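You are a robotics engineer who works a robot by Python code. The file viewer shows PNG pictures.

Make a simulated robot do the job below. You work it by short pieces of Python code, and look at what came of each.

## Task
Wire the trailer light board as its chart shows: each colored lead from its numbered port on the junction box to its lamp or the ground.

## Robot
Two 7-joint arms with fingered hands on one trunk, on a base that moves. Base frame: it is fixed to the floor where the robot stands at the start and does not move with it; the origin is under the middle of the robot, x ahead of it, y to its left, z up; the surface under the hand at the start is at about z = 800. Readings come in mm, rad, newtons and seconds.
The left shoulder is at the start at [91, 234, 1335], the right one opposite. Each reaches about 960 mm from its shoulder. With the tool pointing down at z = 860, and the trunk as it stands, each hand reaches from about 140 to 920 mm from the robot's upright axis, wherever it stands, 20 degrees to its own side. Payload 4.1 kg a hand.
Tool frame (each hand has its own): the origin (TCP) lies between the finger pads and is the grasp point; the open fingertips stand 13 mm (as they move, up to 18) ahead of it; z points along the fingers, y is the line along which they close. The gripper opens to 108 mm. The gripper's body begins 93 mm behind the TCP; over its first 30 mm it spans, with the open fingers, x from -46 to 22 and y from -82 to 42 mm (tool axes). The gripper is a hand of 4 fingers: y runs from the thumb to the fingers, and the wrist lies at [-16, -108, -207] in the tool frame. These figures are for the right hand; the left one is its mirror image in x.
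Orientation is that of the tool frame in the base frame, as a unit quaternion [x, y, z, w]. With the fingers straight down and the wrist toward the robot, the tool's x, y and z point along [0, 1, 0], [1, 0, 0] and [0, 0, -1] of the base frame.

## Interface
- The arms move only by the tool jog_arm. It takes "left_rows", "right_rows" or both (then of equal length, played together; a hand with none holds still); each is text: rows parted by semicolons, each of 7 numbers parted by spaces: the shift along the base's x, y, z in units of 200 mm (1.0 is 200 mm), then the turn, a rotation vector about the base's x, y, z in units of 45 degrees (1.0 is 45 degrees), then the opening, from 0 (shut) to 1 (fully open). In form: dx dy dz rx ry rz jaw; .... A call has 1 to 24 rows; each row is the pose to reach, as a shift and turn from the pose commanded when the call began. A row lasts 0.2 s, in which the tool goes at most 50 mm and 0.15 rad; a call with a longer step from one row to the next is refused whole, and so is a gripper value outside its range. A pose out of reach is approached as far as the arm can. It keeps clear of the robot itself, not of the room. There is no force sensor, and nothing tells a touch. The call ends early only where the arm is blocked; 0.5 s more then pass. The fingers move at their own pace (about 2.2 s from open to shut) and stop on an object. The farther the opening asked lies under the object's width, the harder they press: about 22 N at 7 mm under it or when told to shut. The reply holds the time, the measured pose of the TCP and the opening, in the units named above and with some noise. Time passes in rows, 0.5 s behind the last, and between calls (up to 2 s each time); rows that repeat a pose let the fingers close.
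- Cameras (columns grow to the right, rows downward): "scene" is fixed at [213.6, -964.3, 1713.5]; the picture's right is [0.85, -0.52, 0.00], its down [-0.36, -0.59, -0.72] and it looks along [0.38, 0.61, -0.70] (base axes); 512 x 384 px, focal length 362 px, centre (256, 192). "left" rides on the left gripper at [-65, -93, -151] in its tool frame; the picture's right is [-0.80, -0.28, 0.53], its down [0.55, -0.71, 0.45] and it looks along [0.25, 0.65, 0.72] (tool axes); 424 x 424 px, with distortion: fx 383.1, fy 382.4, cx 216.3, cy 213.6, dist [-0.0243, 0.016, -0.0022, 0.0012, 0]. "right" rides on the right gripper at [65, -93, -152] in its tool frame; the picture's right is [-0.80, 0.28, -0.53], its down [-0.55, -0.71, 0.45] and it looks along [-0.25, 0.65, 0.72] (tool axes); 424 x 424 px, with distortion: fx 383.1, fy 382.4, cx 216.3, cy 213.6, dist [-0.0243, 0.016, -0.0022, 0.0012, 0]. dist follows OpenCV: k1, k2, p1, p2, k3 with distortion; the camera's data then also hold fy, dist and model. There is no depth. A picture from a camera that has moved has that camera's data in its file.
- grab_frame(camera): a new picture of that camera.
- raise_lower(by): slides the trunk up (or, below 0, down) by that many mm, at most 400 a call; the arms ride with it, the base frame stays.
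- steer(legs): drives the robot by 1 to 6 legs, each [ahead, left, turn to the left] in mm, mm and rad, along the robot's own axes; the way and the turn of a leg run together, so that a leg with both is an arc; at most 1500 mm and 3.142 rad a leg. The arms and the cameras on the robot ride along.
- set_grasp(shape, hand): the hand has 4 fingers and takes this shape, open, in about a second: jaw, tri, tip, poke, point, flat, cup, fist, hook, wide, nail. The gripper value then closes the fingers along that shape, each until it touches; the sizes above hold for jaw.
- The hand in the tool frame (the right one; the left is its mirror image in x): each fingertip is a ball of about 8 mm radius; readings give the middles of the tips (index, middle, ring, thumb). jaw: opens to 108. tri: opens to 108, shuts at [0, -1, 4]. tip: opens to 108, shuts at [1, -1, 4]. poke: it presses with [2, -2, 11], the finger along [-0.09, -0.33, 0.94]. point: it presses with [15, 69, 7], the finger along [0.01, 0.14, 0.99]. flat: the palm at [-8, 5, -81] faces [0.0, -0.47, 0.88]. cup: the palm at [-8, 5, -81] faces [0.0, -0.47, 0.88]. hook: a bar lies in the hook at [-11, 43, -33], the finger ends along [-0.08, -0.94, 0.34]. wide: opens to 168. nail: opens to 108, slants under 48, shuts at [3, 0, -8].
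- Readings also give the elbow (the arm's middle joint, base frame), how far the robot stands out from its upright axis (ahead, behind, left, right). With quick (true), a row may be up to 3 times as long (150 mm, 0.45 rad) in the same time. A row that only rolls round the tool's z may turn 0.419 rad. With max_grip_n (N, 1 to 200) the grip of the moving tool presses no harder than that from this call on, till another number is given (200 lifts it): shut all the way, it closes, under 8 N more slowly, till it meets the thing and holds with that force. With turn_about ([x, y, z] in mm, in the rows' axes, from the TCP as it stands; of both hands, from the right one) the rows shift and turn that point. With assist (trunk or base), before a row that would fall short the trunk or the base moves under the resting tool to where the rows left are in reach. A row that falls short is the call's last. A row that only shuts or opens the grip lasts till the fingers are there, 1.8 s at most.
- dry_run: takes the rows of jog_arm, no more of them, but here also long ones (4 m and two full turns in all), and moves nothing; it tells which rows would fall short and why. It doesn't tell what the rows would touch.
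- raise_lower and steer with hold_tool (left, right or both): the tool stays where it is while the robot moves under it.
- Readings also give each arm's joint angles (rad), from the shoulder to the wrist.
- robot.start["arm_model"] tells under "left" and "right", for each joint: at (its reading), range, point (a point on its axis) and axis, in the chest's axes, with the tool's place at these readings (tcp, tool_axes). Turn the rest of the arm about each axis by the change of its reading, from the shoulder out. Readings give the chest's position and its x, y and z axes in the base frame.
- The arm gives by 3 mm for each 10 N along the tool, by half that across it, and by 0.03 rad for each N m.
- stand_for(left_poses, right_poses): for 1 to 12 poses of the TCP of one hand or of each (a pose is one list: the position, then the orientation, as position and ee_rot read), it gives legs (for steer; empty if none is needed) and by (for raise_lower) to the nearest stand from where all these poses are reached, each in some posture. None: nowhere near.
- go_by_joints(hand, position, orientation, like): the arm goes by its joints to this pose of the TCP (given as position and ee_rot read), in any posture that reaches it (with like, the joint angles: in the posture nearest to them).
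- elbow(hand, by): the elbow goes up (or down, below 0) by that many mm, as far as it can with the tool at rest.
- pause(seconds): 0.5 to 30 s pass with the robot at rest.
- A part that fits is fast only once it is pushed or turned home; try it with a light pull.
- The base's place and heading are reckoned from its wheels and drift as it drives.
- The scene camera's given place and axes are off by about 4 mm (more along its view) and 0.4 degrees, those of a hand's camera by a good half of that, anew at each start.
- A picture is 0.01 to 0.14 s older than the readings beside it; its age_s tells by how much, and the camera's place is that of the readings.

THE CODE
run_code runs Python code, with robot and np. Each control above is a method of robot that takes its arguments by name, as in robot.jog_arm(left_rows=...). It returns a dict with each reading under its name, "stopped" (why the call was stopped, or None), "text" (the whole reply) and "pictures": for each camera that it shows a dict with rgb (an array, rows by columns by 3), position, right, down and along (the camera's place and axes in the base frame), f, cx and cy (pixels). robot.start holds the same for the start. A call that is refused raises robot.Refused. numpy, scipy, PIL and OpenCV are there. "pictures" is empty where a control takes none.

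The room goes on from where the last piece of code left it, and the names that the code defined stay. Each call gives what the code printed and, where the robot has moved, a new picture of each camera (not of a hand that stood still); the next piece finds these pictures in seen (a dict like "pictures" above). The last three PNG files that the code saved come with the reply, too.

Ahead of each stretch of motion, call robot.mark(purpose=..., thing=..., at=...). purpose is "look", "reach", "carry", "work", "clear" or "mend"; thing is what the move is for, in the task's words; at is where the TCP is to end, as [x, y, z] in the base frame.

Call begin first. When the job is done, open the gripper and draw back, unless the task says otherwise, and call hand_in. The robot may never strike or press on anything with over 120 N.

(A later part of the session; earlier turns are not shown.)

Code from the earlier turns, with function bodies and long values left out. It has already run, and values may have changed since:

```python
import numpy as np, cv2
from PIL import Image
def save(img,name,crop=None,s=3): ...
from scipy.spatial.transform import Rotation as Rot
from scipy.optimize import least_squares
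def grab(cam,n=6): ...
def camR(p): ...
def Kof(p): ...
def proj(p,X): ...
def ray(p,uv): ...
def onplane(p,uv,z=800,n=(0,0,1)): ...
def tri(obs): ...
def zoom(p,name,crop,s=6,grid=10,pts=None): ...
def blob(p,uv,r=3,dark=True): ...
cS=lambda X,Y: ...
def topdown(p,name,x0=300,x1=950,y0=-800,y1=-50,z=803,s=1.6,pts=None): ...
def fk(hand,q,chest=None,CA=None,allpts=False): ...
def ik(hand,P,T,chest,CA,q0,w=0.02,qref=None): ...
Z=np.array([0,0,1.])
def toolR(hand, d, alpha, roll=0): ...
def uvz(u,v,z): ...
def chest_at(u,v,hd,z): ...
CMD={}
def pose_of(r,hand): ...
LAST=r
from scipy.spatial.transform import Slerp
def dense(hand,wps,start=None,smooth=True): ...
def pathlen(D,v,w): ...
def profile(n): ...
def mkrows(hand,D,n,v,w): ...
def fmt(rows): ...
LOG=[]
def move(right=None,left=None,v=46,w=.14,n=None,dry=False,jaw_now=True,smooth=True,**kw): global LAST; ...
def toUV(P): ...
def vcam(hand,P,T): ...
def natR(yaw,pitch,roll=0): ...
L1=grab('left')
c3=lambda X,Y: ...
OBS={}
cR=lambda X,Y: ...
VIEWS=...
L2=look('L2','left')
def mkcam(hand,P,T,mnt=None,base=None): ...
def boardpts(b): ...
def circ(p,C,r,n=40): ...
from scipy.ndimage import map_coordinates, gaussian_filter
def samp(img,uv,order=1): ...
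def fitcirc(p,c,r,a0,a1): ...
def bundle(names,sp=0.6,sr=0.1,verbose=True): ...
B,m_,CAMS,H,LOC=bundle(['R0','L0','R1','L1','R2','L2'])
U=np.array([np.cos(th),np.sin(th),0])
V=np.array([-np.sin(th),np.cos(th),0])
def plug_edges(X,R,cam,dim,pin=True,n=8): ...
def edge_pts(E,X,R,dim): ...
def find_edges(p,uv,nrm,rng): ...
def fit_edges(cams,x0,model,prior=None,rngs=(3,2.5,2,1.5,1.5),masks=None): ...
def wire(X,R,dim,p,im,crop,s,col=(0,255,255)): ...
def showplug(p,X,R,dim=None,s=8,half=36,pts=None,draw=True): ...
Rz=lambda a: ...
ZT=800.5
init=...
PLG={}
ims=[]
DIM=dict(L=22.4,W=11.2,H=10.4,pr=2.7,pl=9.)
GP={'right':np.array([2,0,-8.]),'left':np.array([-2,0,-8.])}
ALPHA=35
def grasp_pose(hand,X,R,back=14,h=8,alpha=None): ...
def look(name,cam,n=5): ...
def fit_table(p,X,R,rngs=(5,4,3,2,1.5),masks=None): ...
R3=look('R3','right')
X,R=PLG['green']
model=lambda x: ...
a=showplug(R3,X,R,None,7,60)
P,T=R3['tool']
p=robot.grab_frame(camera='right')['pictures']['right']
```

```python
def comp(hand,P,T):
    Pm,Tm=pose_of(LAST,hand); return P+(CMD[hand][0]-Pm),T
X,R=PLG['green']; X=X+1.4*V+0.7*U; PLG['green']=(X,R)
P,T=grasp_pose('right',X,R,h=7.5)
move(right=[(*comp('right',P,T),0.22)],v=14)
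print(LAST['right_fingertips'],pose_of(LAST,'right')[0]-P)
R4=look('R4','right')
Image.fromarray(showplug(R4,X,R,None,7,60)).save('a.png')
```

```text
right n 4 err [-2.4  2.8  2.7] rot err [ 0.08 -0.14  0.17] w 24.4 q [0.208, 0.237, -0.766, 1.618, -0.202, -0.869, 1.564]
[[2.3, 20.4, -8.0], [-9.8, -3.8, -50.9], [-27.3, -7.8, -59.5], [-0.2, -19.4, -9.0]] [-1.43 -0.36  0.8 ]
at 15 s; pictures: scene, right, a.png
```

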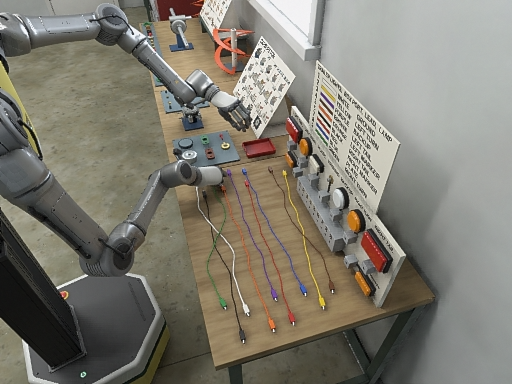

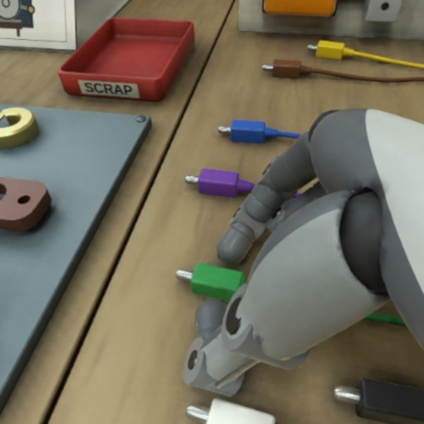

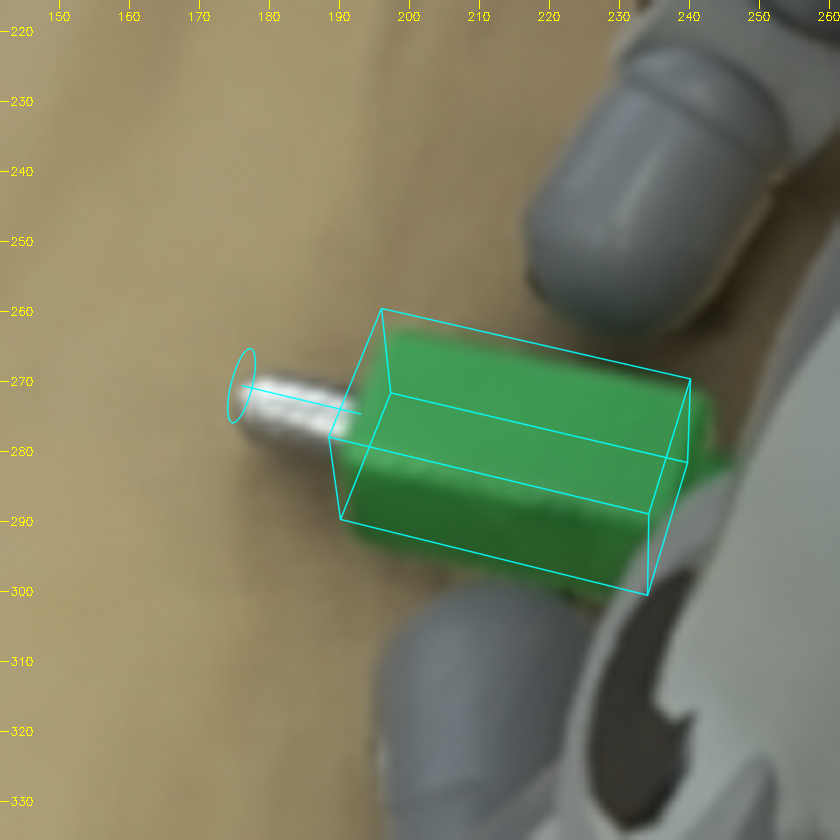

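```python
def polymask(poly,grow=0):
    poly=np.array(poly,np.float32)
    return lambda Q,uv:np.array([cv2.pointPolygonTest(poly,(float(a),float(b)),True)<-grow for a,b in uv],float)
THR=[(193,340),(194,312),(200,302),(211,298),(224,301),(231,290),(238,282),(246,279),(255,255),(424,200),(424,424),(180,424)]
mk=polymask(THR,2)
X,R=PLG['green']; X=X-1.2*V-1*U
model=lambda x:(np.r_[x[:2],ZT+x[5]/2],Rz(x[2]),dict(DIM,L=x[3],W=x[4],H=x[5]))
x,D,s=fit_edges([R4],np.r_[X[:2],np.arctan2(R[1,0],R[0,0]),22.4,11.2,10.4],model,masks=[mk])
print(x); X,R,dim=model(x)
P,T=R4['tool']; print('plug in tool',T.T@(X-P),'tips in plug',[(R.T@(P+T@R4['tips'][i]-X)).round(1) for i in (0,3)])
a=showplug(R4,X,R,dim,10,45)
out=[]
for nm in ('purple','blue'):
    Xp,Rp=PLG[nm]
    model2=lambda x:(x[:3],Rz(x[3]),dict(DIM,L=x[4],W=x[5],H=x[6]))
    x,D,s=fit_edges([CAMS['R2'],R4],np.r_[Xp,np.arctan2(Rp[1,0],Rp[0,0]),22.4,11.2,10.4],model2); print(nm,x,x[2]-x[6]/2)
Image.fromarray(a).save('a.png')
```

```text
[603.42 -12.7    1.24  22.38  11.45  10.06]
plug in tool [11.49  0.16  2.66] tips in plug [array([-14.1, -19.9,   3.5]), array([-15.8,  19.9,   2.8])]
purple [675.19 -18.08 804.9    1.31  22.77  11.51  10.66] 799.5672634696922
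blue [726.94 -42.45 805.02   1.34  23.19  11.68  10.6 ] 799.7249541682592
at 15 s; pictures: a.png
```

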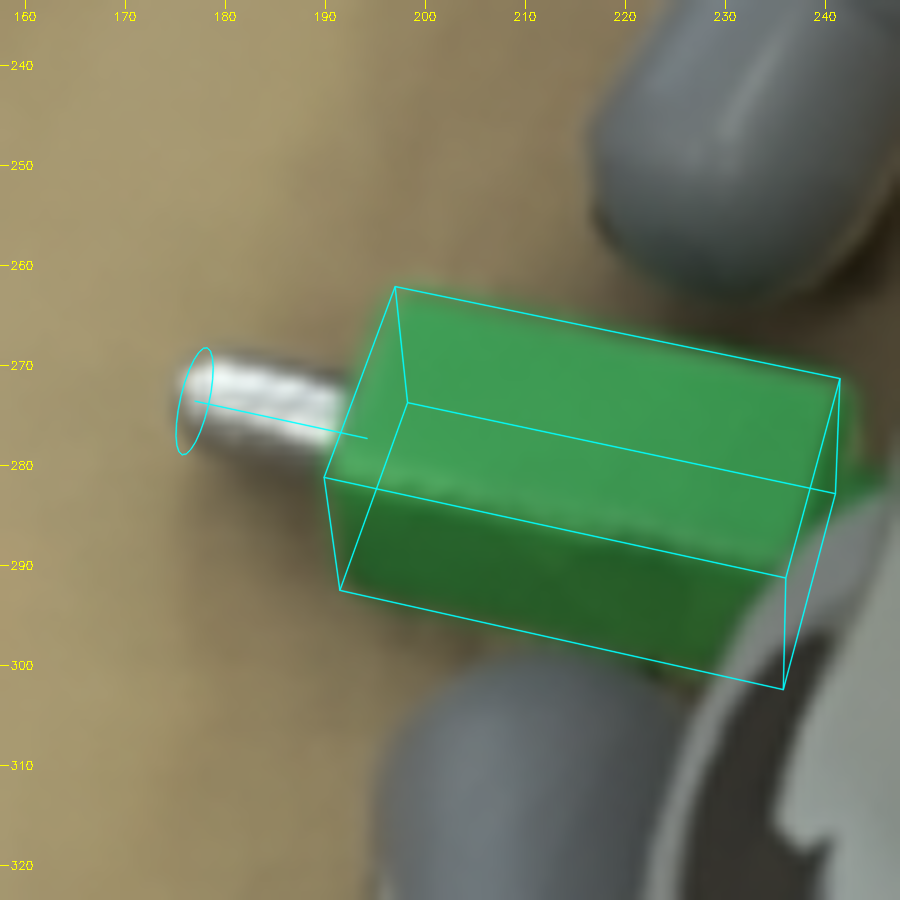

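```python
DIM=dict(L=22.4,W=11.3,H=10.4,pr=2.7,pl=9.2)
PLG['green']=(X,R)
def grip(hand,j,**kw):
    global LAST
    r=robot.jog_arm(**{hand+'_rows':'0 0 0 0 0 0 %.4f'%j},**kw); LAST=r; CMD[hand][2]=j
    LOG.append({k:v_ for k,v_ in r.items() if k!='pictures'})
    print(hand,'width',r[hand+'_width'],'tips',r[hand+'_fingertips'][0],r[hand+'_fingertips'][3],'pos err',(pose_of(r,hand)[0]-CMD[hand][0]).round(1),r['stopped'],'clock',r['clock'])
    return r
grip('right',0,max_grip_n=8)
R5=look('R5','right')
Image.fromarray(showplug(R5,X,R,None,10,45)).save('a.png')
```

```text
right width 12.2 tips [1.3, 13.5, -7.3] [1.0, -14.6, -9.5] pos err [-0.5  2.1  3.7] None clock 15.2
at 15 s; pictures: scene, right, a.png
```

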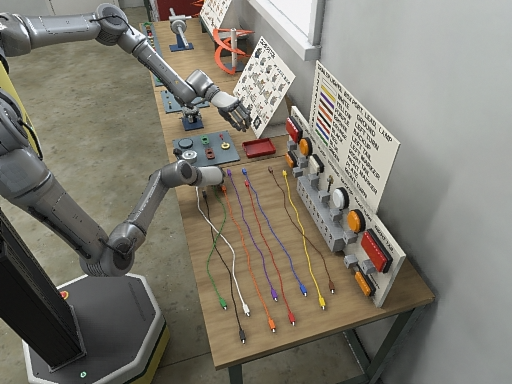

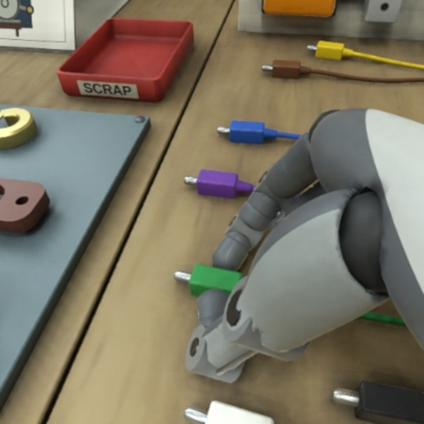

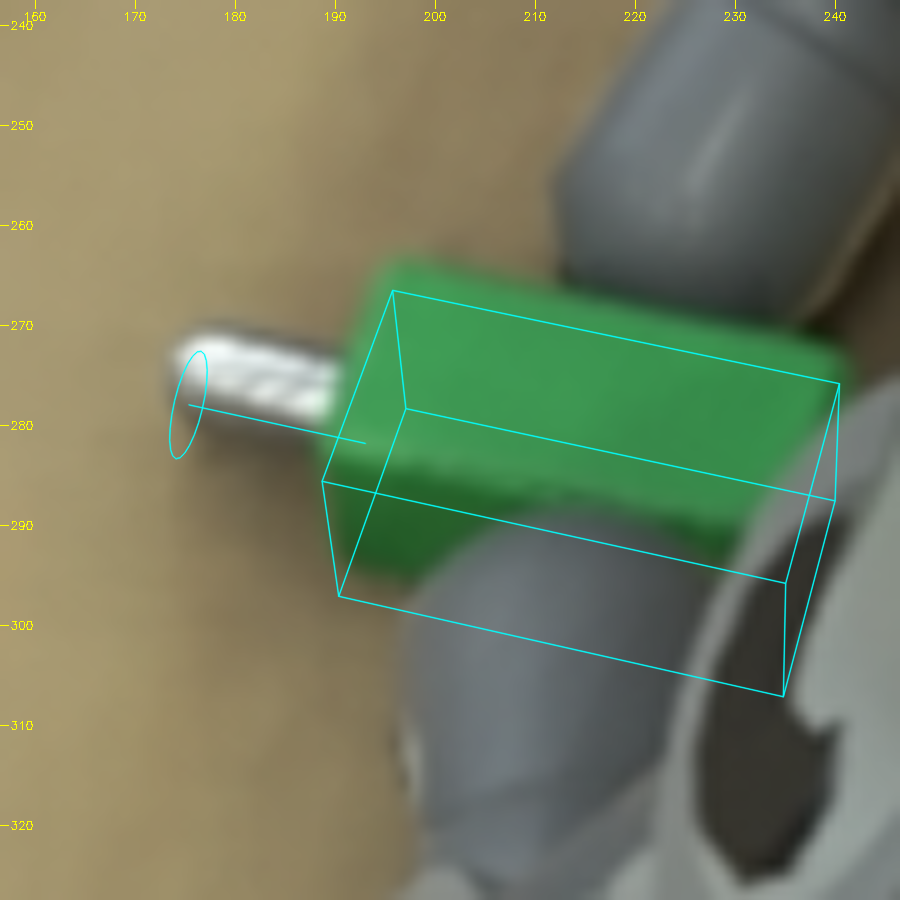

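```python
for l in LOG: print(l['clock'],l['left_position'],l['left_ee_rot'],l['chest position'],l['right_position'],l['right_ee_rot'])
print(L1['position'],L2['position'],robot.grab_frame(camera='left')['pictures']['left']['position'])
for p in (R4,R5): print(p['given'][0],p['position'],np.degrees(Rot.from_matrix(p['given'][1].T@camR(p)).as_rotvec()))
print(np.degrees(Rot.from_matrix(R5['given'][1].T@R4['given'][1]).as_rotvec()),np.degrees(Rot.from_matrix(camR(R5).T@camR(R4)).as_rotvec()))
def track(a,b,uv,r=12):
    g=lambda p:cv2.cvtColor(p['rgb'],cv2.COLOR_RGB2GRAY).astype(np.float32)
    x,y=uv; t=g(a)[y-r:y+r+1,x-r:x+r+1]; M=np.array([[1,0,x-r],[0,1,y-r]],np.float32)
    _,M=cv2.findTransformECC(t,g(b),M,cv2.MOTION_TRANSLATION); return M[:,2]-[x-r,y-r]
for uv in [(200,182),(228,131),(275,69),(110,88),(140,120),(345,396),(200,411),(35,190)]:
    Q=onplane(R4,uv,805)[0]
    g4=dict(R4,position=R4['given'][0]); g4['right'],g4['down'],g4['along']=R4['given'][1]
    g5=dict(R5,position=R5['given'][0]); g5['right'],g5['down'],g5['along']=R5['given'][1]
    print(uv,track(R4,R5,uv),'by readings',proj(R5,Q)[0]-uv,'by given',proj(g5,onplane(g4,uv,805)[0])[0]-uv)
```

```text
8.9 [763.1, 23.6, 944.1] [0.949, 0.129, 0.152, 0.243] [4.8, -2.8, 1315.8] [573.7, -446.7, 1010.2] [0.777, 0.616, 0.101, -0.08]
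11.8 [763.0, 24.7, 944.3] [0.949, 0.129, 0.152, 0.243] [6.4, -0.4, 1317.2] [563.4, -150.2, 940.6] [0.762, 0.6, 0.191, -0.151]
13.3 [763.2, 25.2, 944.2] [0.949, 0.131, 0.153, 0.244] [6.4, 0.1, 1317.5] [598.9, -20.6, 832.7] [0.783, 0.545, 0.245, -0.173]
14.5 [762.2, 25.0, 944.3] [0.949, 0.131, 0.153, 0.244] [3.8, 0.2, 1319.3] [599.5, -22.9, 801.1] [0.782, 0.546, 0.248, -0.172]
15.2 [762.5, 24.8, 944.0] [0.949, 0.131, 0.153, 0.244] [4.1, 0.1, 1319.2] [601.4, -23.6, 802.1] [0.782, 0.545, 0.247, -0.172]
[ 632.8  146.5 1009.1] [ 632.8  148.2 1010.7] [ 633.6  148.7 1009.1]
[500.7 -23.8 961.7] [496.59 -20.65 963.87] [-0.27  0.12  0.03]
[502.  -25.  961.9] [498.8  -21.12 965.06] [-0.3   0.09  0.09]
[-0.06  0.09 -0.01] [-0.03  0.11 -0.07]
(200, 182) [-1.22  0.78] by readings [-1.08  3.19] by given [-2.24  1.24]
(228, 131) [-0.87  0.69] by readings [-0.96  2.51] by given [-1.87  0.85]
(275, 69) [-0.32  0.39] by readings [-0.79  1.72] by given [-1.4   0.44]
(110, 88) [-1.01  0.49] by readings [-1.27  1.9 ] by given [-1.98  0.4 ]
(140, 120) [-1.22  0.63] by readings [-1.21  2.34] by given [-2.07  0.68]
(345, 396) [-0.87  2.4 ] by readings [-0.85  6.02] by given [-2.82  3.3 ]
(200, 411) [-1.75  2.39] by readings [-1.27  6.31] by given [-3.49  3.38]
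(35, 190) [-1.86  0.88] by readings [-1.65  3.27] by given [-2.87  1.16]
at 15 s; pictures: none, as the robot has not moved
```

```python
robot.mark(purpose="carry",thing="green lead's plug to port 9",at=(H['9']-14*U).round().tolist())
P,T,_=CMD['right']
move(right=[(P+34*Z,T,0)],v=9,max_grip_n=200)
print(LAST['right_fingertips'])
R6=look('R6','right')
def toolcam(p): return mkcam(p['hand'],np.zeros(3),np.eye(3),None,p)
P,T=R4['tool']; X,R=PLG['green']; Xh0=T.T@(X-P); Rh0=T.T@R
Image.fromarray(showplug(toolcam(R6),Xh0,Rh0,None,10,45)).save('a.png')
```

```text
right n 5 err [-1.6  1.7  1.9] rot err [-0.05  0.04  0.21] w 9.2 q [0.227, 0.258, -0.766, 1.717, -0.164, -0.969, 1.546]
[[2.9, 11.6, -7.9], [-9.4, -3.9, -61.7], [-27.2, -5.9, -70.0], [2.0, -11.9, -8.3]]
at 17 s; pictures: scene, right, a.png
```

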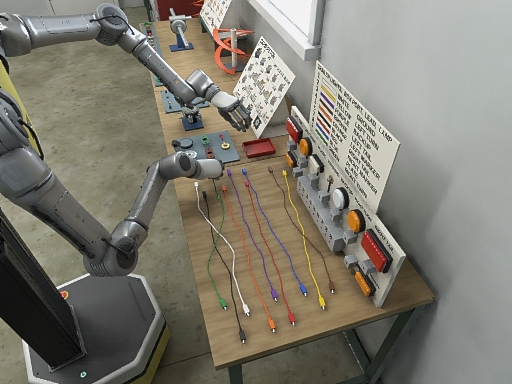

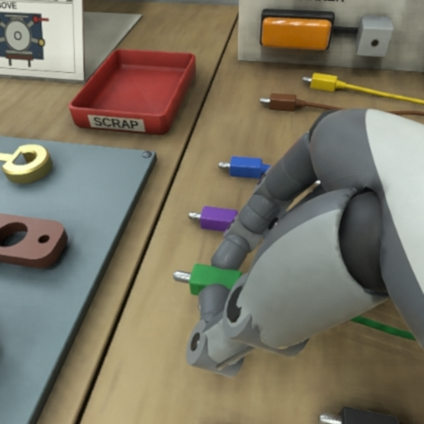

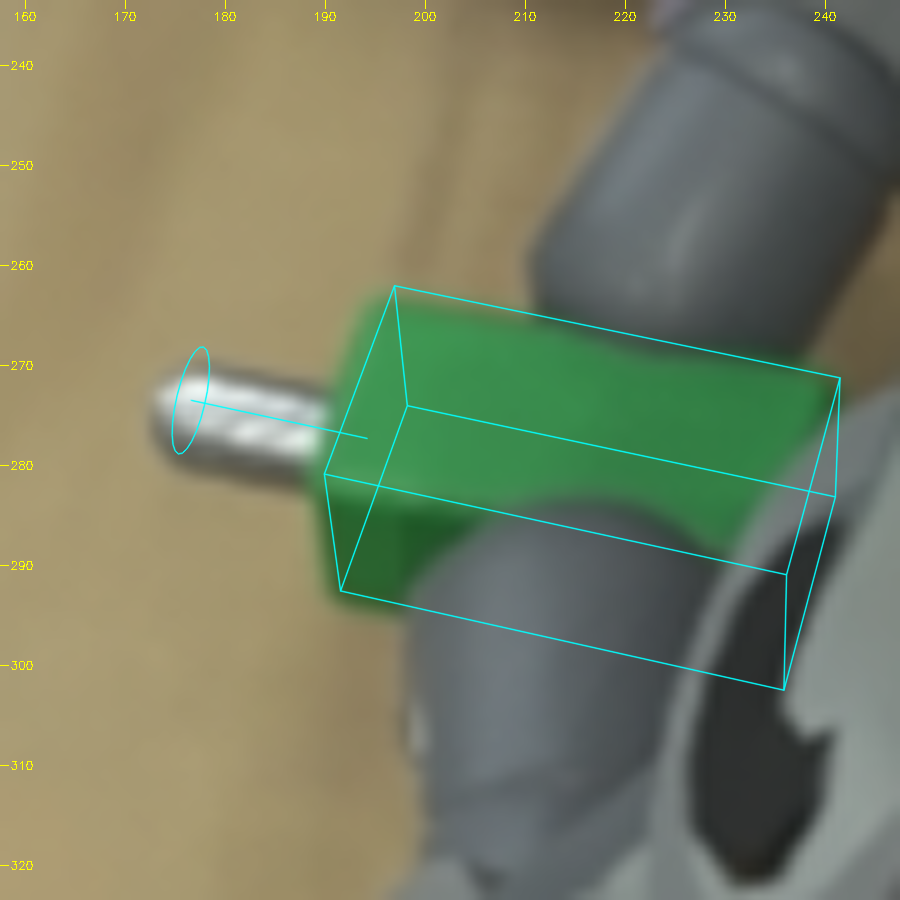

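```python
RB=np.c_[U,V,Z]
def hold_pose(Xh,Rh,hole,gap,Rt=None):
    Rt=RB if Rt is None else Rt
    T=Rt@Rh.T; X=hole-(DIM['pl']+gap)*Rt[:,0]
    return X-T@Xh,T
Xh=Xh0+Rh0@[1,0,-.3]; Rh=Rh0
P,T=hold_pose(Xh,Rh,H['9'],14)
Ps,Ts,_=CMD['right']
def mixR(A,B,f): return Slerp([0,1],Rot.from_matrix([A,B]))(f).as_matrix()
wp=[(uvz(-240,220,895),mixR(Ts,T,.2),0),(uvz(-140,-20,900),mixR(Ts,T,.7),0),(P-25*U+14*Z,T,0),(P,T,0)]
move(right=wp,v=36,w=.11)
print(LAST['right_fingertips'],LAST['right_elbow'])
R7=look('R7','right');L7=look('L7','left')
zoom(R7,'a.png',(100,190,280,350),6,10,proj(R7,[H[k] for k in '56789']))
zoom(L7,'b.png',(310,40,410,140),9,10,proj(L7,[H[k] for k in '56789']))
```

```text
right n 17 err [-1.1  1.8  1.3] rot err [-0.12  0.12  0.08] w 8.0 q [0.49, 0.298, -0.143, 1.018, -0.499, -1.293, 2.327]
[[2.9, 11.6, -7.9], [-9.0, -1.6, -63.6], [-26.7, -4.9, -70.8], [2.0, -11.9, -8.3]] [287.0, -325.4, 1007.6]
at 21 s; pictures: scene, right, a.png, b.png
```

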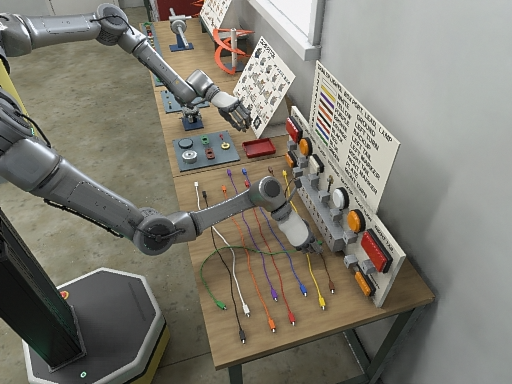

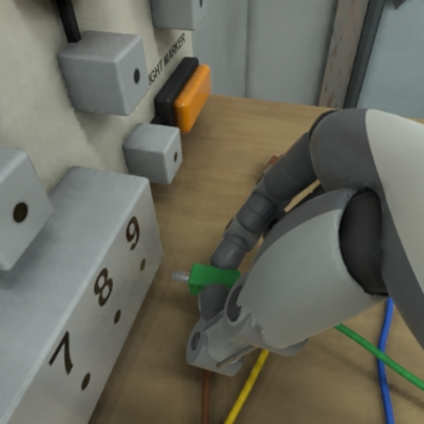

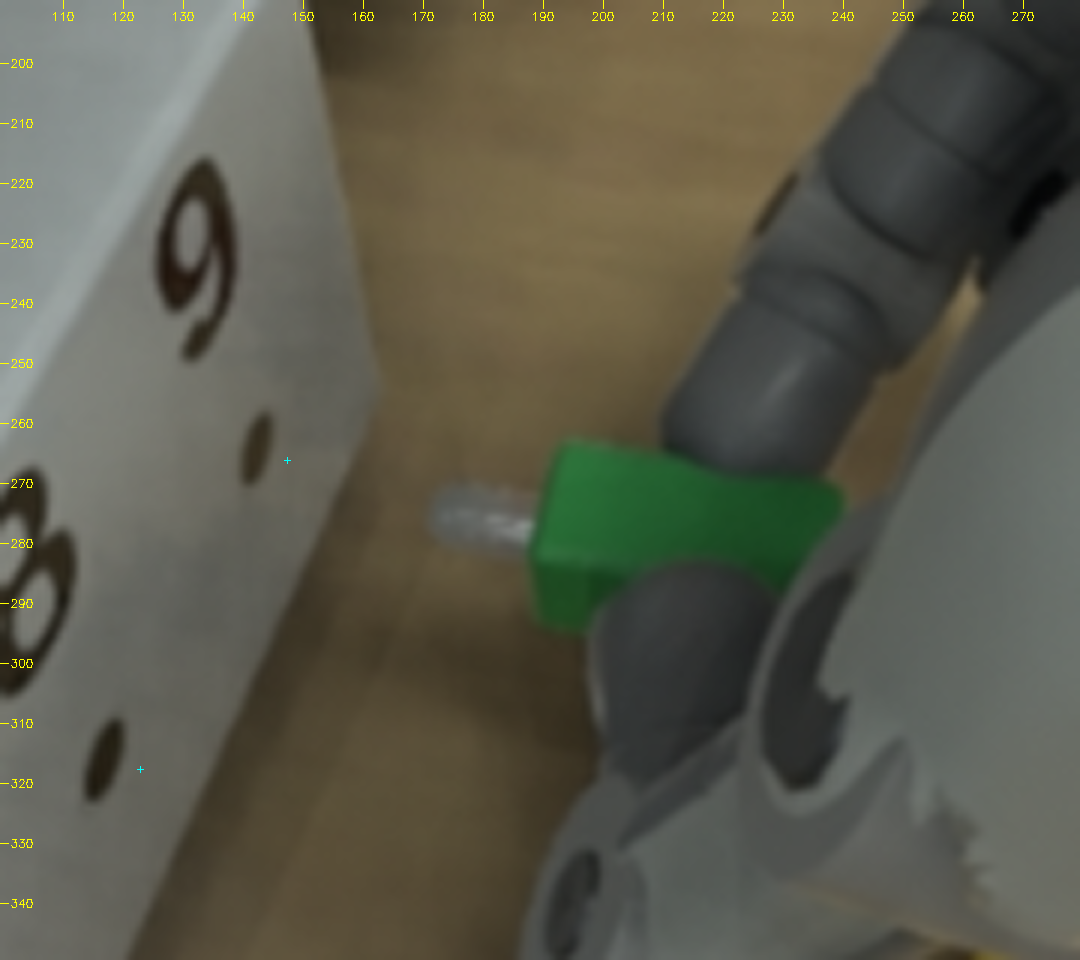

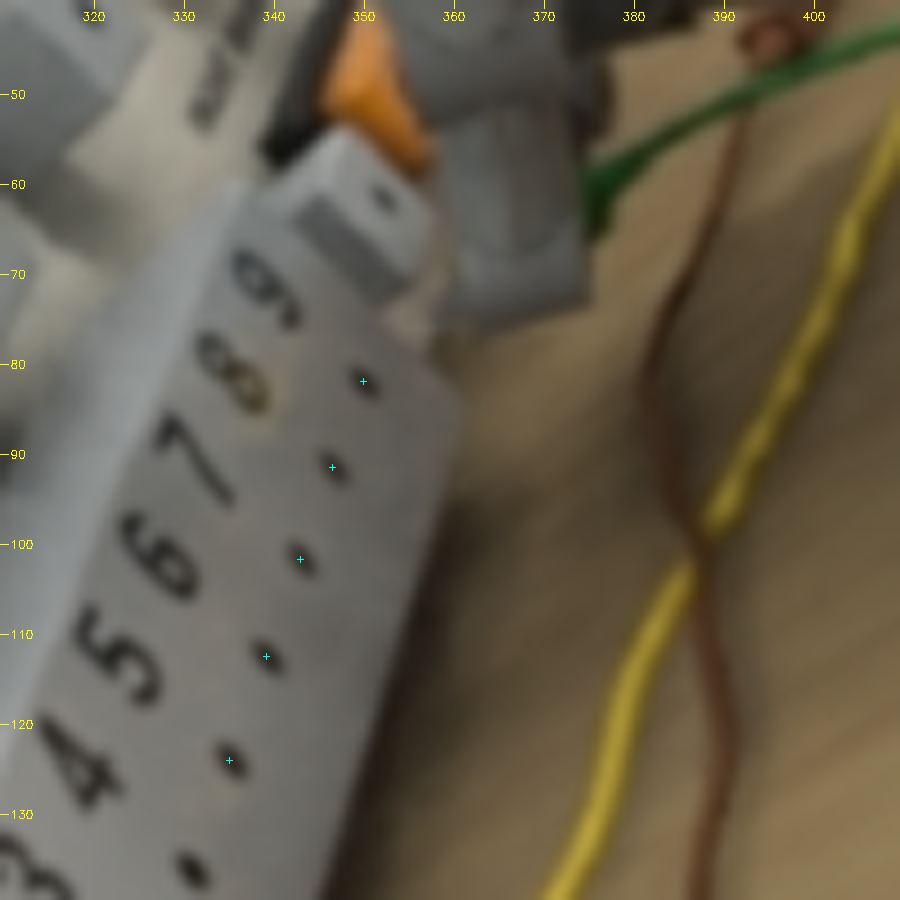

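```python
def holefit(p,Hk,search=0,show=False):
    c=np.array(Hk,float).copy(); g=np.arange(-6,6.01,.25); a,b=np.meshgrid(g,g); rr=np.hypot(a,b)
    shift=np.zeros(2)
    base=proj(p,(c+a[...,None]*V+b[...,None]*Z).reshape(-1,3)).reshape(a.shape+(2,))
    if base.min()<-8 or base.max()>431: return None
    gray=p['rgb'].astype(float).mean(2)
    sm=lambda uv:map_coordinates(gray,[uv[...,1],uv[...,0]],order=1,mode='nearest')
    if search:
        best=-1e9
        for dx in np.arange(-search,search+.1,1.):
            for dy in np.arange(-search,search+.1,1.):
                I=sm(base[::2,::2]+[dx,dy]); r2=rr[::2,::2]; ring=I[(r2>4.2)&(r2<6)]
                sc=(np.percentile(ring,15)-I[r2<2.2].mean())/(np.median(ring)+10)-.002*np.hypot(dx,dy)
                if sc>best: best=sc; shift=np.array([dx,dy])
    for it in range(5):
        uv=base+shift; I=sm(uv); m=(rr>4.6)&(rr<6)
        A=np.c_[np.ones(m.sum()),a[m],b[m]]; co=np.linalg.lstsq(A,I[m],rcond=None)[0]; bg=co[0]+co[1]*a+co[2]*b
        d=(bg-I)/bg*(rr<4.8); dm=d.max(); w=np.clip(d-.25*dm,0,.5*dm)
        cen=(uv*w[...,None]).sum((0,1))/w.sum(); shift=cen-proj(p,c)[0]
    q=np.std(I[m]-bg[m])/bg.mean()
    if cen.min()<5 or cen.max()>418: return None
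    return cen,dm,q,np.sqrt((d>.5*dm).sum()*.0625/np.pi)
def find_holes(p,keys,search=8,verbose=True):
    o={}
    for k in keys:
        if (H[k]-p['position'])@p['along']<30: continue
        r=holefit(p,H[k],search)
        if r is None: continue
        if verbose: print(' ',k,r[0],'off',r[0]-proj(p,H[k])[0],'depth %.2f ring %.3f rad %.2f'%r[1:])
        if r[1]>.2 and r[2]<.06: o[k]=r[0]
    return o
o=find_holes(R7,['6','7','8','9','BK','RTurn','RM','RTail'])
OBS['R7']=(R7,'right',o)
for nm,p in (('R3',R3),('R6',R6)): OBS[nm]=(p,'right',find_holes(p,['LM']))
B,m_,CAMS,H_,LOC=bundle(['R0','R1','L1','R2','L2','R7','R6'],sp=0.9,sr=.12)
```

```text
7 [ 85.4  381.03] off [-6.94 -0.84] depth 0.76 ring 0.014 rad 3.21
  8 [116.93 316.28] off [-5.93 -1.51] depth 0.73 ring 0.013 rad 3.11
  9 [142.33 264.34] off [-5.13 -1.89] depth 0.56 ring 0.022 rad 3.11
  BK [ 20.05 211.95] off [-8.91 -4.19] depth 0.88 ring 0.012 rad 3.31
  RTurn [136.35  75.72] off [-4.95 -3.73] depth 0.74 ring 0.010 rad 3.16
  RM [175.16 156.38] off [-3.78 -1.76] depth 0.64 ring 0.030 rad 2.92
  LM [376.56  38.85] off [-0.61 -0.72] depth 0.81 ring 0.014 rad 3.09
  LM [374.42  42.56] off [ 0.43 -0.66] depth 0.80 ring 0.014 rad 3.07
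board [ 792.13 -386.79  837.54   -0.25   30.     11.91   74.03   81.97  171.89  274.62  204.91    2.17] -14.393135155206174
mounts [[ 0.86 -3.51  1.13 -0.16  0.06 -0.05]
 [ 2.22  0.89  0.43  0.31  0.04  0.29]]
R0 [-0.23  0.41  0.16  0.03  0.02  0.01] rms 0.09 max 0.26 LM
R1 [ 0.27 -0.17  0.21  0.05 -0.05  0.01] rms 0.04 max 0.08 5
L1 [-0.   -0.15  0.11  0.02  0.04  0.02] rms 0.04 max 0.08 1
R2 [-0.25 -0.02  0.42 -0.01 -0.02 -0.01] rms 0.02 max 0.04 LM
L2 [ 0.14 -0.25 -0.03 -0.02  0.03  0.04] rms 0.04 max 0.11 4
R7 [-0.03 -0.04 -0.92  0.    0.08 -0.03] rms 0.06 max 0.14 9
R6 [ 0.09  0.24 -0.04  0.    0.    0.02] rms 0.00 max 0.01 LM
tips [[1.7, -0.8], [-1.1, 0.9], [0.4, 1.0], [-0.5, -0.5], [-1.3, 0.7], [0.9, -0.2], [-0.4, -0.0]]
sd [0.61 0.7  0.83 0.   0.02 0.11 0.11 0.1  0.16 0.33 0.18 0.13 0.51 0.58 0.77 0.09 0.09 0.09 0.89 0.8  1.01 0.12 0.12 0.1 ]
at 21 s; pictures: none, as the robot has not moved
```

```python
MNT=m_; H=H_; th=B[3]; U=np.array([np.cos(th),np.sin(th),0]); V=np.array([-np.sin(th),np.cos(th),0]); O=B[:3].copy(); RB=np.c_[U,V,Z]
def pnp(p,o,sp=1.5,sr=.15):
    P,T=p['tool']; ks=list(o); h=p['hand']
    cam=lambda x:mkcam(h,P+x[:3],Rot.from_rotvec(np.radians(x[3:])).as_matrix()@T,None,p)
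    f=lambda x:np.r_[((proj(cam(x),[H[k] for k in ks])-np.array([o[k] for k in ks]))/.12).ravel(),x[:3]/sp,x[3:]/sr]
    s=least_squares(f,np.zeros(6),loss='soft_l1',f_scale=2); x=s.x
    q=cam(x); q['tool2']=(P+x[:3],Rot.from_rotvec(np.radians(x[3:])).as_matrix()@T)
    print('pnp',ks,x,'max res %.2f'%(abs(f(x)[:2*len(ks)]).max()*.12),'sd',np.sqrt(np.diag(np.linalg.inv(s.jac.T@s.jac)))[:3])
    return q
# finger masks (shut on a plug), right camera
TH_SHUT=[(197,330),(197,300),(202,289),(210,283.5),(220,283),(228,287),(231,283),(238,276),(244,273),(255,250),(424,200),(424,424),(180,424)]
IX_SHUT=[(209,255),(211,267),(222,271),(236,272),(243,255),(230,230)]
def andmask(*ms): return lambda Q,uv:np.prod([m(Q,uv) for m in ms],0)
MASK={'right':andmask(polymask(TH_SHUT,2),polymask(IX_SHUT,1.5))}
def fit_hand(p,Xh,Rh,y0=None,sy=.15,rngs=(4,3,2,1.5,1.5),free=False,mask=None,sig=(4,1.5,2,6,1.5)):
    h=p['hand']; pc=toolcam(p); tips=p['tips']; ymid=(tips[0,1]+tips[3,1])/2; G=(tips[0]+tips[3])/2
    def model(x):
        R=Rh@Rot.from_rotvec(np.radians(x[3:6])).as_matrix(); 
        return Xh+Rh@x[:3],R,(dict(DIM,L=x[6],W=x[7],H=x[8]) if free else DIM)
    def ycen(x):
        X,R,_=model(x); c=X+R[:,0]*((G-X)@R[:,0]); return c[1]-ymid
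    def prior(x):
        r=[x[0]/sig[0],x[2]/sig[1],x[3]/sig[2],x[4]/sig[3],x[5]/sig[4]]
        if y0 is not None: r.append((ycen(x)-y0)/sy)
        return np.array(r)
    x,D,s=fit_edges([pc],np.r_[np.zeros(6),[DIM['L'],DIM['W'],DIM['H']] if free else []],model,prior,rngs,[mask or MASK[h]])
    X,R,dim=model(x)
    print('hand fit',x,'ycen %.2f'%ycen(x),'pinch in plug',R.T@(G-X),'cost %.1f'%s.cost)
    return X,R,dim,D
# the plug on the table (R4), with the camera placed by the other plugs
for nm in ('purple','blue','green'):
    Xp,Rp=PLG[nm]; PLG[nm]=fit_table(CAMS['R2'],Xp+[1,0,0],Rp); print(nm,PLG[nm][0])
R4=mkcam('right',*R4['tool'],None,R4)
X,R=fit_table(R4,*PLG['green'],masks=[mk]); P,T=R4['tool']; Xh0=T.T@(X-P); Rh0=T.T@R; print('R4 in tool',Xh0)
for y0 in (None,0.,.5):
    Xh,Rh,dim,D=fit_hand(R7,Xh0,Rh0,y0)
Xh,Rh,dim,D=fit_hand(R7,Xh0,Rh0,0.2,free=True)
e=D[0][2][D[0][4]>.1]
Image.fromarray(showplug(toolcam(R7),Xh,Rh,dim,12,42,e)).save('a.png')
C7=pnp(R7,OBS['R7'][2])
```

```text
purple [675.77 -19.47 805.7 ]
blue [727.5 -43.6 805.7]
green [605.08 -14.27 805.7 ]
R4 in tool [11.46  0.27  2.44]
hand fit [ 0.77  1.41  0.62 -1.54  4.37  2.89] ycen -0.08 pinch in plug [-14.39  -0.13   1.71] cost 6.6
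hand fit [ 0.81  1.15  0.57 -2.56  3.26  2.12] ycen -0.01 pinch in plug [-14.38  -0.11   2.04] cost 8.8
hand fit [ 1.02  0.74 -0.09 -2.49  3.14  2.43] ycen 0.48 pinch in plug [-14.62   0.36   2.73] cost 8.5
hand fit [ -1.42   0.74  -0.    -0.47  -1.14   1.56 430.82  22.97  32.79] ycen 0.20 pinch in plug [-11.94   0.18   3.68] cost 0.7
pnp ['7', '8', '9', 'BK', 'RTurn', 'RM'] [-0.03 -0.04 -0.93  0.    0.09 -0.03] max res 0.14 sd [0.04 0.05 0.06]
at 21 s; pictures: a.png
```

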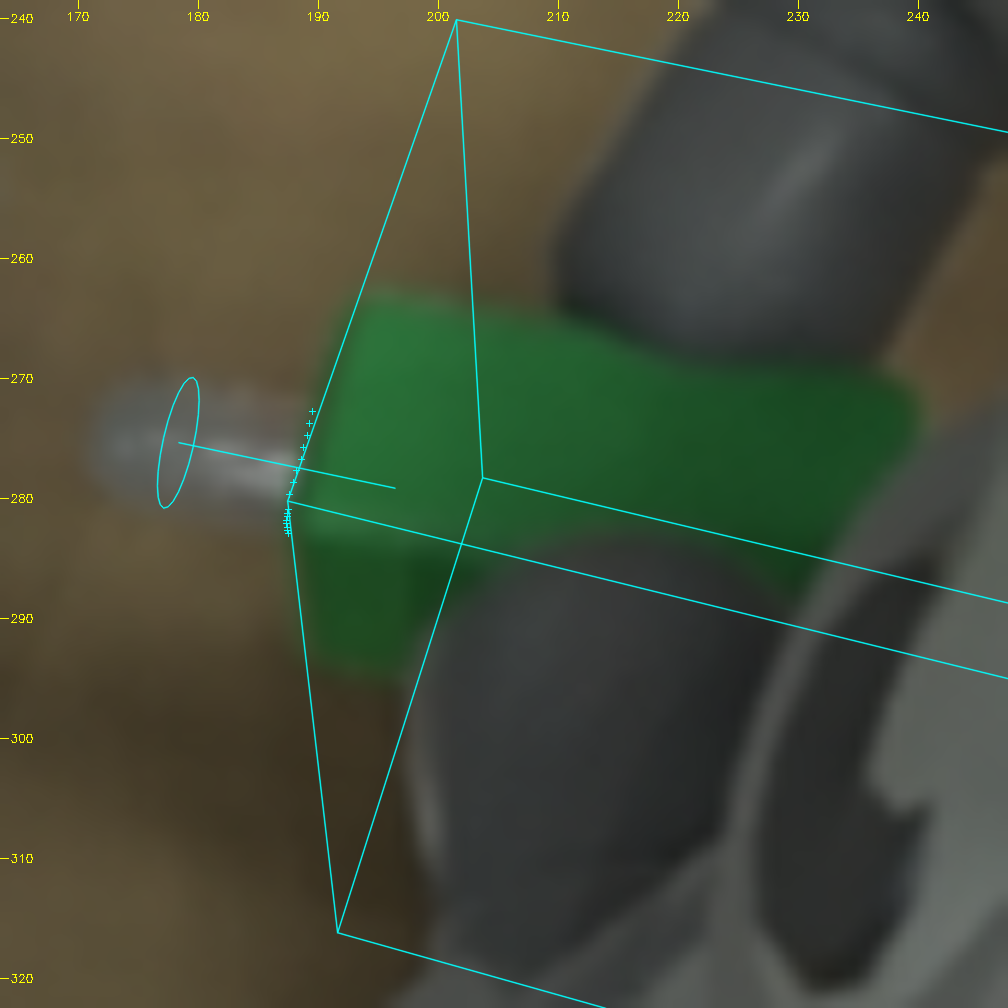

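```python
ims=[]
for nm,p,m in (('R4',R4,mk),('R5',R5,None),('R6',R6,None),('R7',R7,None)):
    print(nm); Xh,Rh,dim,D=fit_hand(p,Xh0,Rh0,0.2,mask=m)
    print('  tip',Xh+Rh[:,0]*DIM['pl'],proj(toolcam(p),Xh+Rh[:,0]*DIM['pl']))
    ims.append(showplug(toolcam(p),Xh,Rh,dim,8,40,D[0][2][D[0][4]>.1]))
Image.fromarray(np.vstack([np.hstack(ims[:2]),np.hstack(ims[2:])])).save('a.png')
```

```text
R4
hand fit [ 0.03 -0.51 -0.76 -1.87  1.8  -1.  ] ycen 0.23 pinch in plug [-14.96   0.13   3.26] cost 12.3
  tip [18.41  0.8   8.61] [[176.98 273.46]]
R5
hand fit [ 0.25  0.96  0.02 -0.35  3.66  0.42] ycen 0.18 pinch in plug [-15.07   0.17   1.96] cost 3.7
  tip [18.84 -0.9   8.32] [[175.32 275.59]]
R6
hand fit [ 0.36  1.    0.41 -0.52  2.62  2.38] ycen 0.19 pinch in plug [-13.92   0.17   2.39] cost 5.8
  tip [19.25 -1.25  7.92] [[174.75 275.48]]
R7
hand fit [ 0.91  0.96  0.27 -2.64  3.31  2.19] ycen 0.19 pinch in plug [-14.5    0.08   2.32] cost 8.5
  tip [19.54 -1.18  8.45] [[173.82 275.42]]
at 21 s; pictures: a.png
```

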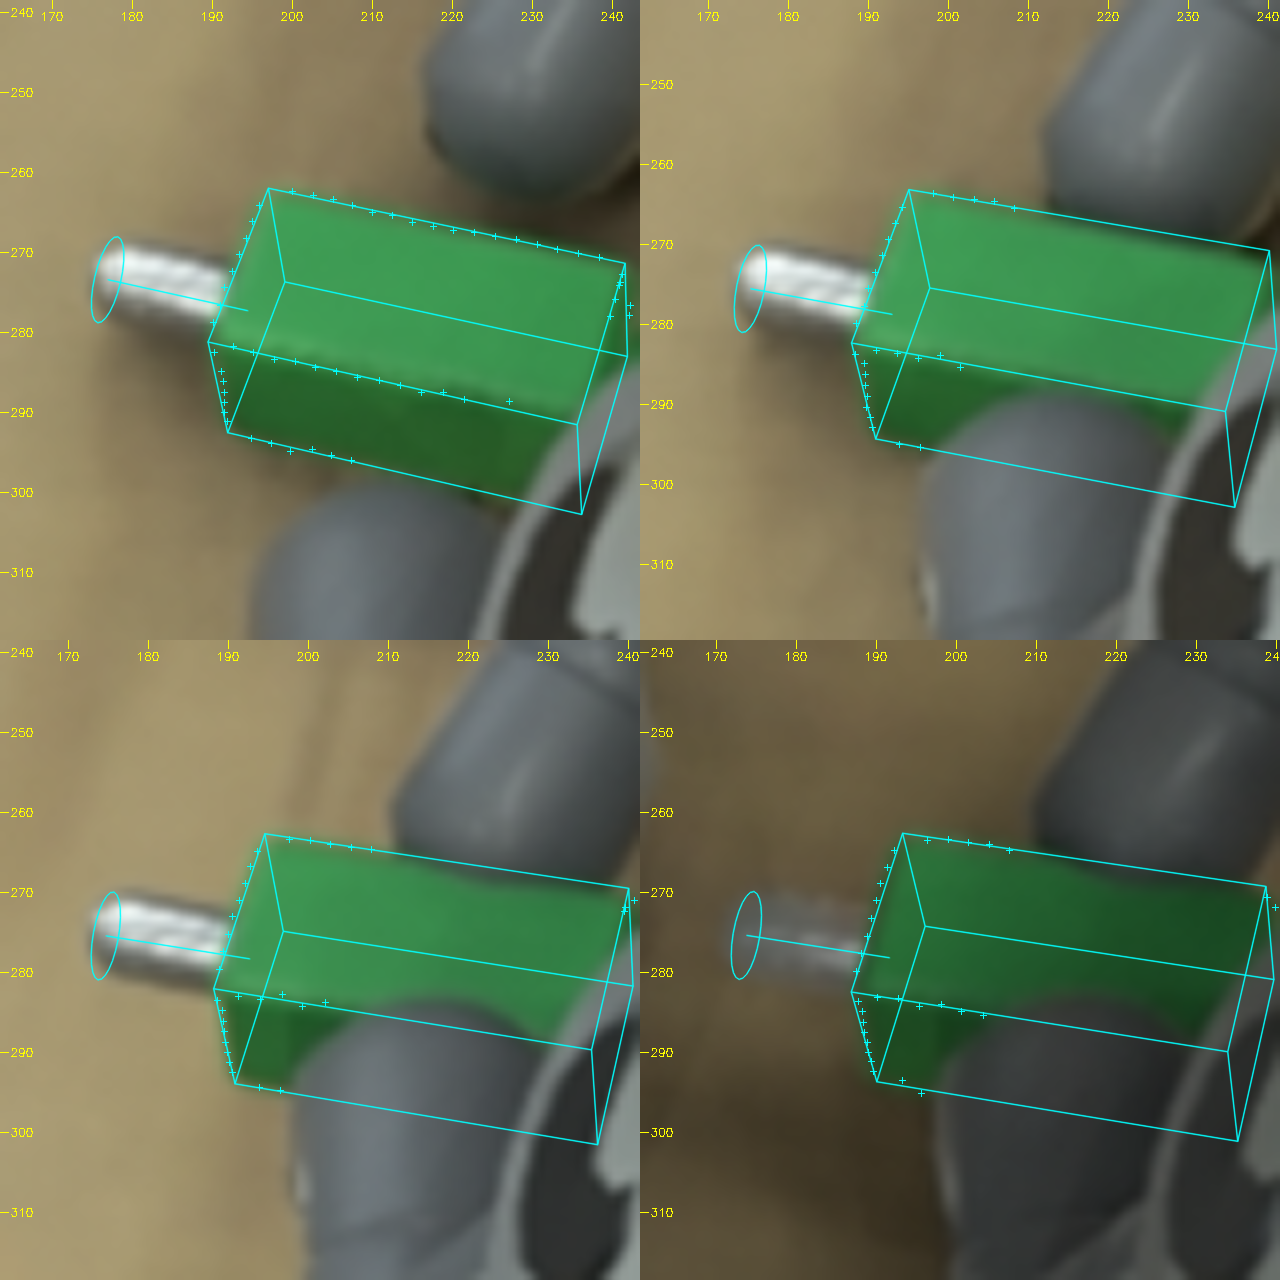

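```python
DIM['pl']=9.8
def state(C,Xh,Rh,k):
    P,T=C['tool2']; X=P+T@Xh; R=T@Rh; tip=X+R[:,0]*DIM['pl']; e=RB.T@(tip-H[k]); a=np.degrees(Rot.from_matrix(RB.T@R).as_rotvec())
    print('tip (u,v,z) from hole',e,'angles roll,pitch(nose down),yaw',a); return X,R,e,a
def servo_target(hand,C,Xh,Rh,k,gap,dv=0,dz=0,rot=True):
    P,T=C['tool2']
    if rot: Pt,Tt=hold_pose(Xh,Rh,H[k]+dv*V+dz*Z,gap)
    else:
        Tt=T; tip=P+T@(Xh+Rh[:,0]*DIM['pl']); Pt=P+(H[k]+dv*V+dz*Z-gap*U-tip)
    return CMD[hand][0]+(Pt-P),Tt@T.T@CMD[hand][1]
Xh,Rh,dim,D=fit_hand(R7,Xh0,Rh0,0.2,sig=(4,1.5,.7,1.,2))
state(C7,Xh,Rh,'9')
P,T=servo_target('right',C7,Xh,Rh,'9',2.5)
move(right=[(P,T,0)],v=7)
R8=look('R8','right');L8=look('L8','left')
C8=pnp(R8,find_holes(R8,['6','7','8','BK','RTurn','RM','RTail']))
Xh,Rh,dim,D=fit_hand(R8,Xh0,Rh0,0.2,sig=(4,1.5,.7,1.,2))
X,R,e,a=state(C8,Xh,Rh,'9')
def ring(k,r=3.1): t=np.linspace(0,2*np.pi,16,endpoint=False); return H[k]+r*(np.cos(t)[:,None]*V+np.sin(t)[:,None]*Z)
a=showplug(C8,X+R[:,0]*6,R,None,10,40,draw=False);b=showplug(C8,X,R,None,10,40,proj(C8,ring('9')))
Image.fromarray(np.hstack([a,b])).save('a.png')
zoom(L8,'b.png',(325,50,385,110),12,10,proj(L8,[H['9'],X+R[:,0]*DIM['pl']]))
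```

```text
hand fit [ 0.86  1.53  0.77 -0.76  1.94  4.41] ycen 0.19 pinch in plug [-14.4    0.17   2.17] cost 9.3
tip (u,v,z) from hole [-17.42   3.71   1.4 ] angles roll,pitch(nose down),yaw [-0.92  2.12  3.99]
right n 4 err [-2.4  2.5  2.3] rot err [0.25 0.13 0.03] w 8.0 q [0.55, 0.29, -0.134, 0.901, -0.515, -1.267, 2.429]
  7 [128.   402.78] off [ 5.07 -0.36] depth 0.67 ring 0.015 rad 3.06
  8 [150.97 331.71] off [ 4.65 -1.02] depth 0.46 ring 0.015 rad 2.98
  BK [ 55.68 236.96] off [ 5.59 -2.17] depth 0.79 ring 0.011 rad 3.23
  RTurn [150.04  81.51] off [ 4.36 -2.61] depth 0.69 ring 0.007 rad 3.07
  RM [187.09 160.18] off [ 3.43 -1.42] depth 0.56 ring 0.026 rad 2.98
pnp ['7', '8', 'BK', 'RTurn', 'RM'] [ 2.34 -0.36 -1.26  0.01 -0.1   0.01] max res 0.15 sd [0.04 0.05 0.06]
hand fit [ 0.69  1.41  0.66 -0.05  1.27  3.86] ycen 0.16 pinch in plug [-14.19   0.17   2.46] cost 11.3
tip (u,v,z) from hole [-1.8   0.39  0.69] angles roll,pitch(nose down),yaw [ 1.09 -0.77 -0.56]
at 23 s; pictures: scene, right, a.png, b.png
```

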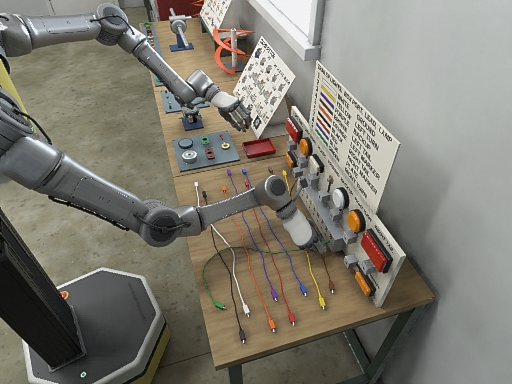

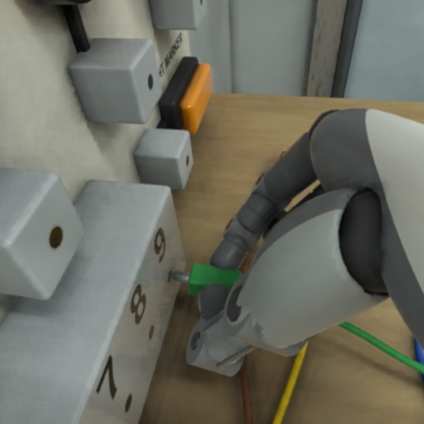

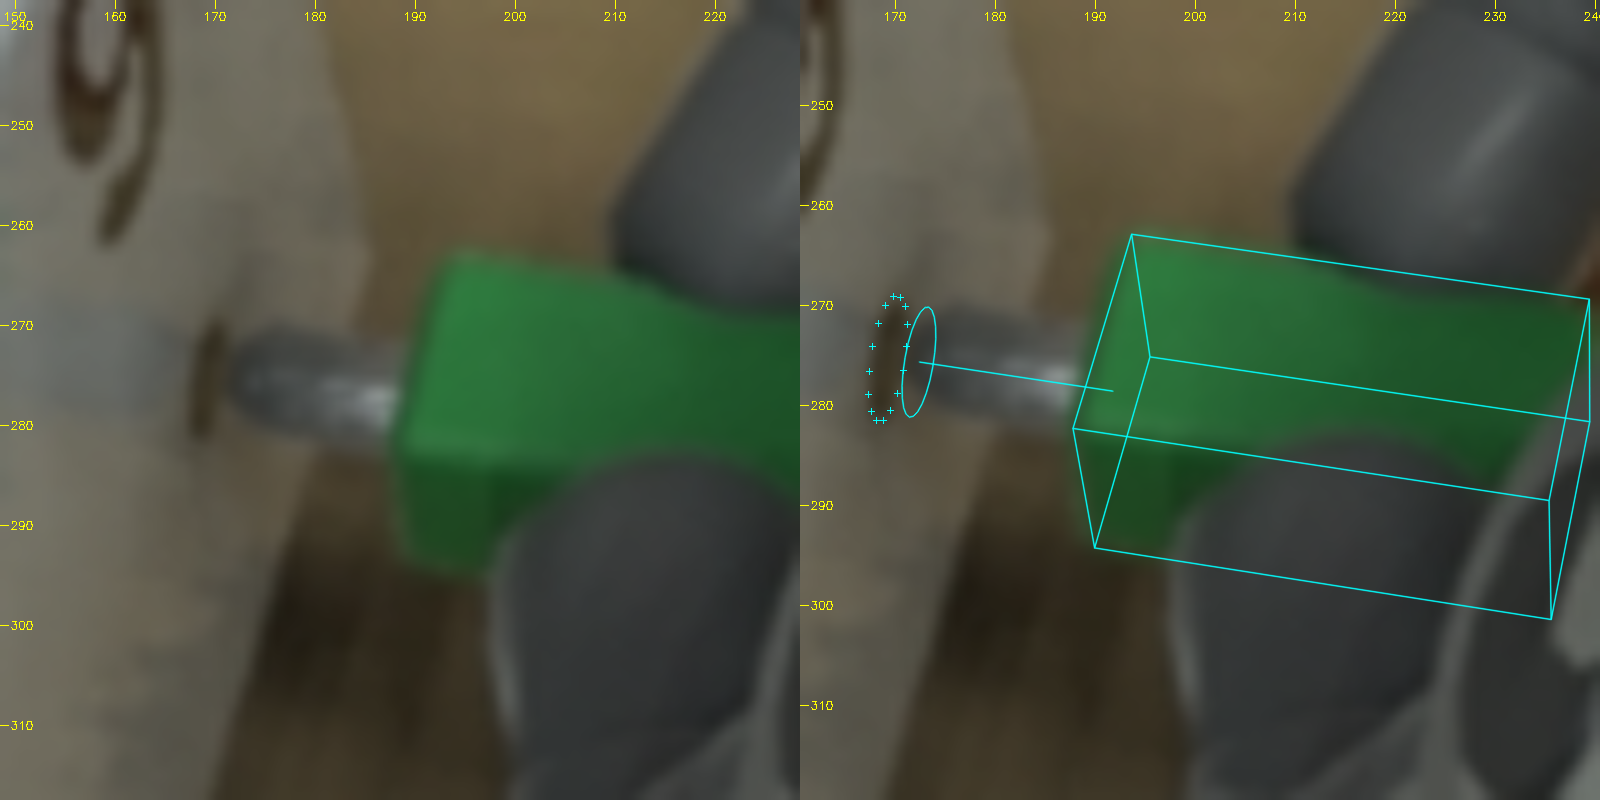

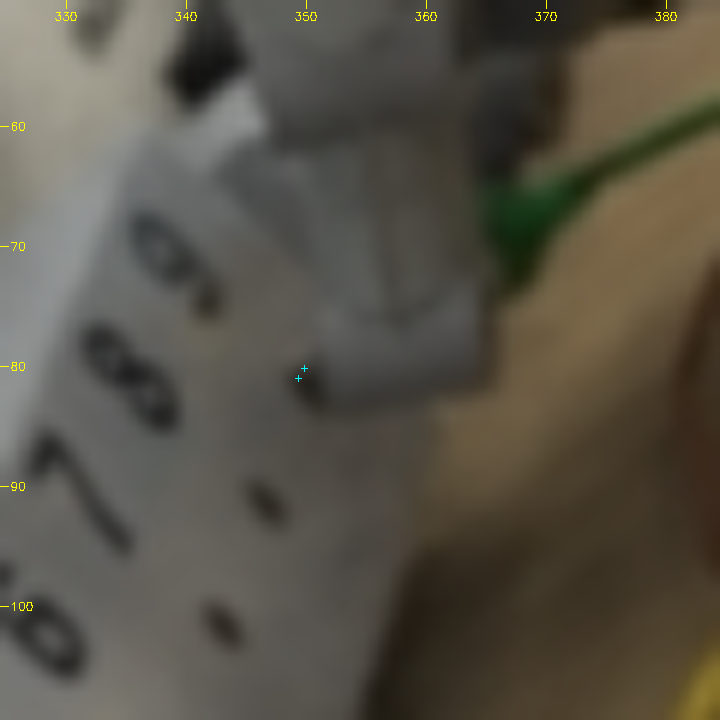

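```python
robot.mark(purpose="work",thing="green lead's plug into port 9",at=(H['9']-12*U).round().tolist())
P,T,_=CMD['right']
move(right=[(P+7.5*U-.3*V-.6*Z,T,0)],v=3.5)
def observe(hand,k,keys,Xh0,Rh0,y0=.2,name='tmp',mask=None,sig=(4,1.5,.7,1.,2),vb=False):
    p=look(name,hand); C=pnp(p,find_holes(p,keys,verbose=vb))
    Xh,Rh,dim,D=fit_hand(p,Xh0,Rh0,y0,sig=sig,mask=mask)
    X,R,e,a=state(C,Xh,Rh,k)
    a_=showplug(C,X,R,None,8,42,draw=False);b_=showplug(C,X,R,None,8,42,proj(C,ring(k)))
    Image.fromarray(np.hstack([a_,b_])).save('a.png')
    return C,Xh,Rh,e
C9,Xh,Rh,e=observe('right','9',['6','7','8','BK','RTurn','RM','RTail'],Xh0,Rh0,vb=True)
print(LAST['right_fingertips'],LAST['chest position'])
```

```text
right n 4 err [-3.3  2.1  1.7] rot err [ 0.01  0.06 -0.04] w 6.9 q [0.571, 0.291, -0.138, 0.862, -0.513, -1.25, 2.436]
  7 [143.73 404.56] off [ 6.03 -3.12] depth 0.62 ring 0.010 rad 3.01
  8 [165.06 333.23] off [ 5.3  -2.44] depth 0.38 ring 0.013 rad 2.95
  BK [ 76.45 237.68] off [ 8.43 -2.92] depth 0.78 ring 0.011 rad 3.13
  RTurn [164.53  81.5 ] off [ 5.79 -1.91] depth 0.66 ring 0.006 rad 2.95
  RM [197.41 160.57] off [ 4.2  -1.69] depth 0.48 ring 0.041 rad 3.09
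pnp ['7', '8', 'BK', 'RTurn', 'RM'] [ 2.43  0.88 -0.13  0.14 -0.02  0.18] max res 0.08 sd [0.04 0.05 0.06]
hand fit [ 0.64  1.01  0.39  0.1  -0.41  3.91] ycen 0.20 pinch in plug [-12.71   0.21   4.27] cost 7.0
tip (u,v,z) from hole [4.63 0.42 0.64] angles roll,pitch(nose down),yaw [ 1.07 -2.47 -0.43]
[[6.1, 11.2, -7.3], [-9.0, -1.6, -63.6], [-26.7, -4.9, -70.8], [2.3, -11.0, -9.2]] [4.6, 1.5, 1317.8]
at 24 s; pictures: scene, right, a.png
```

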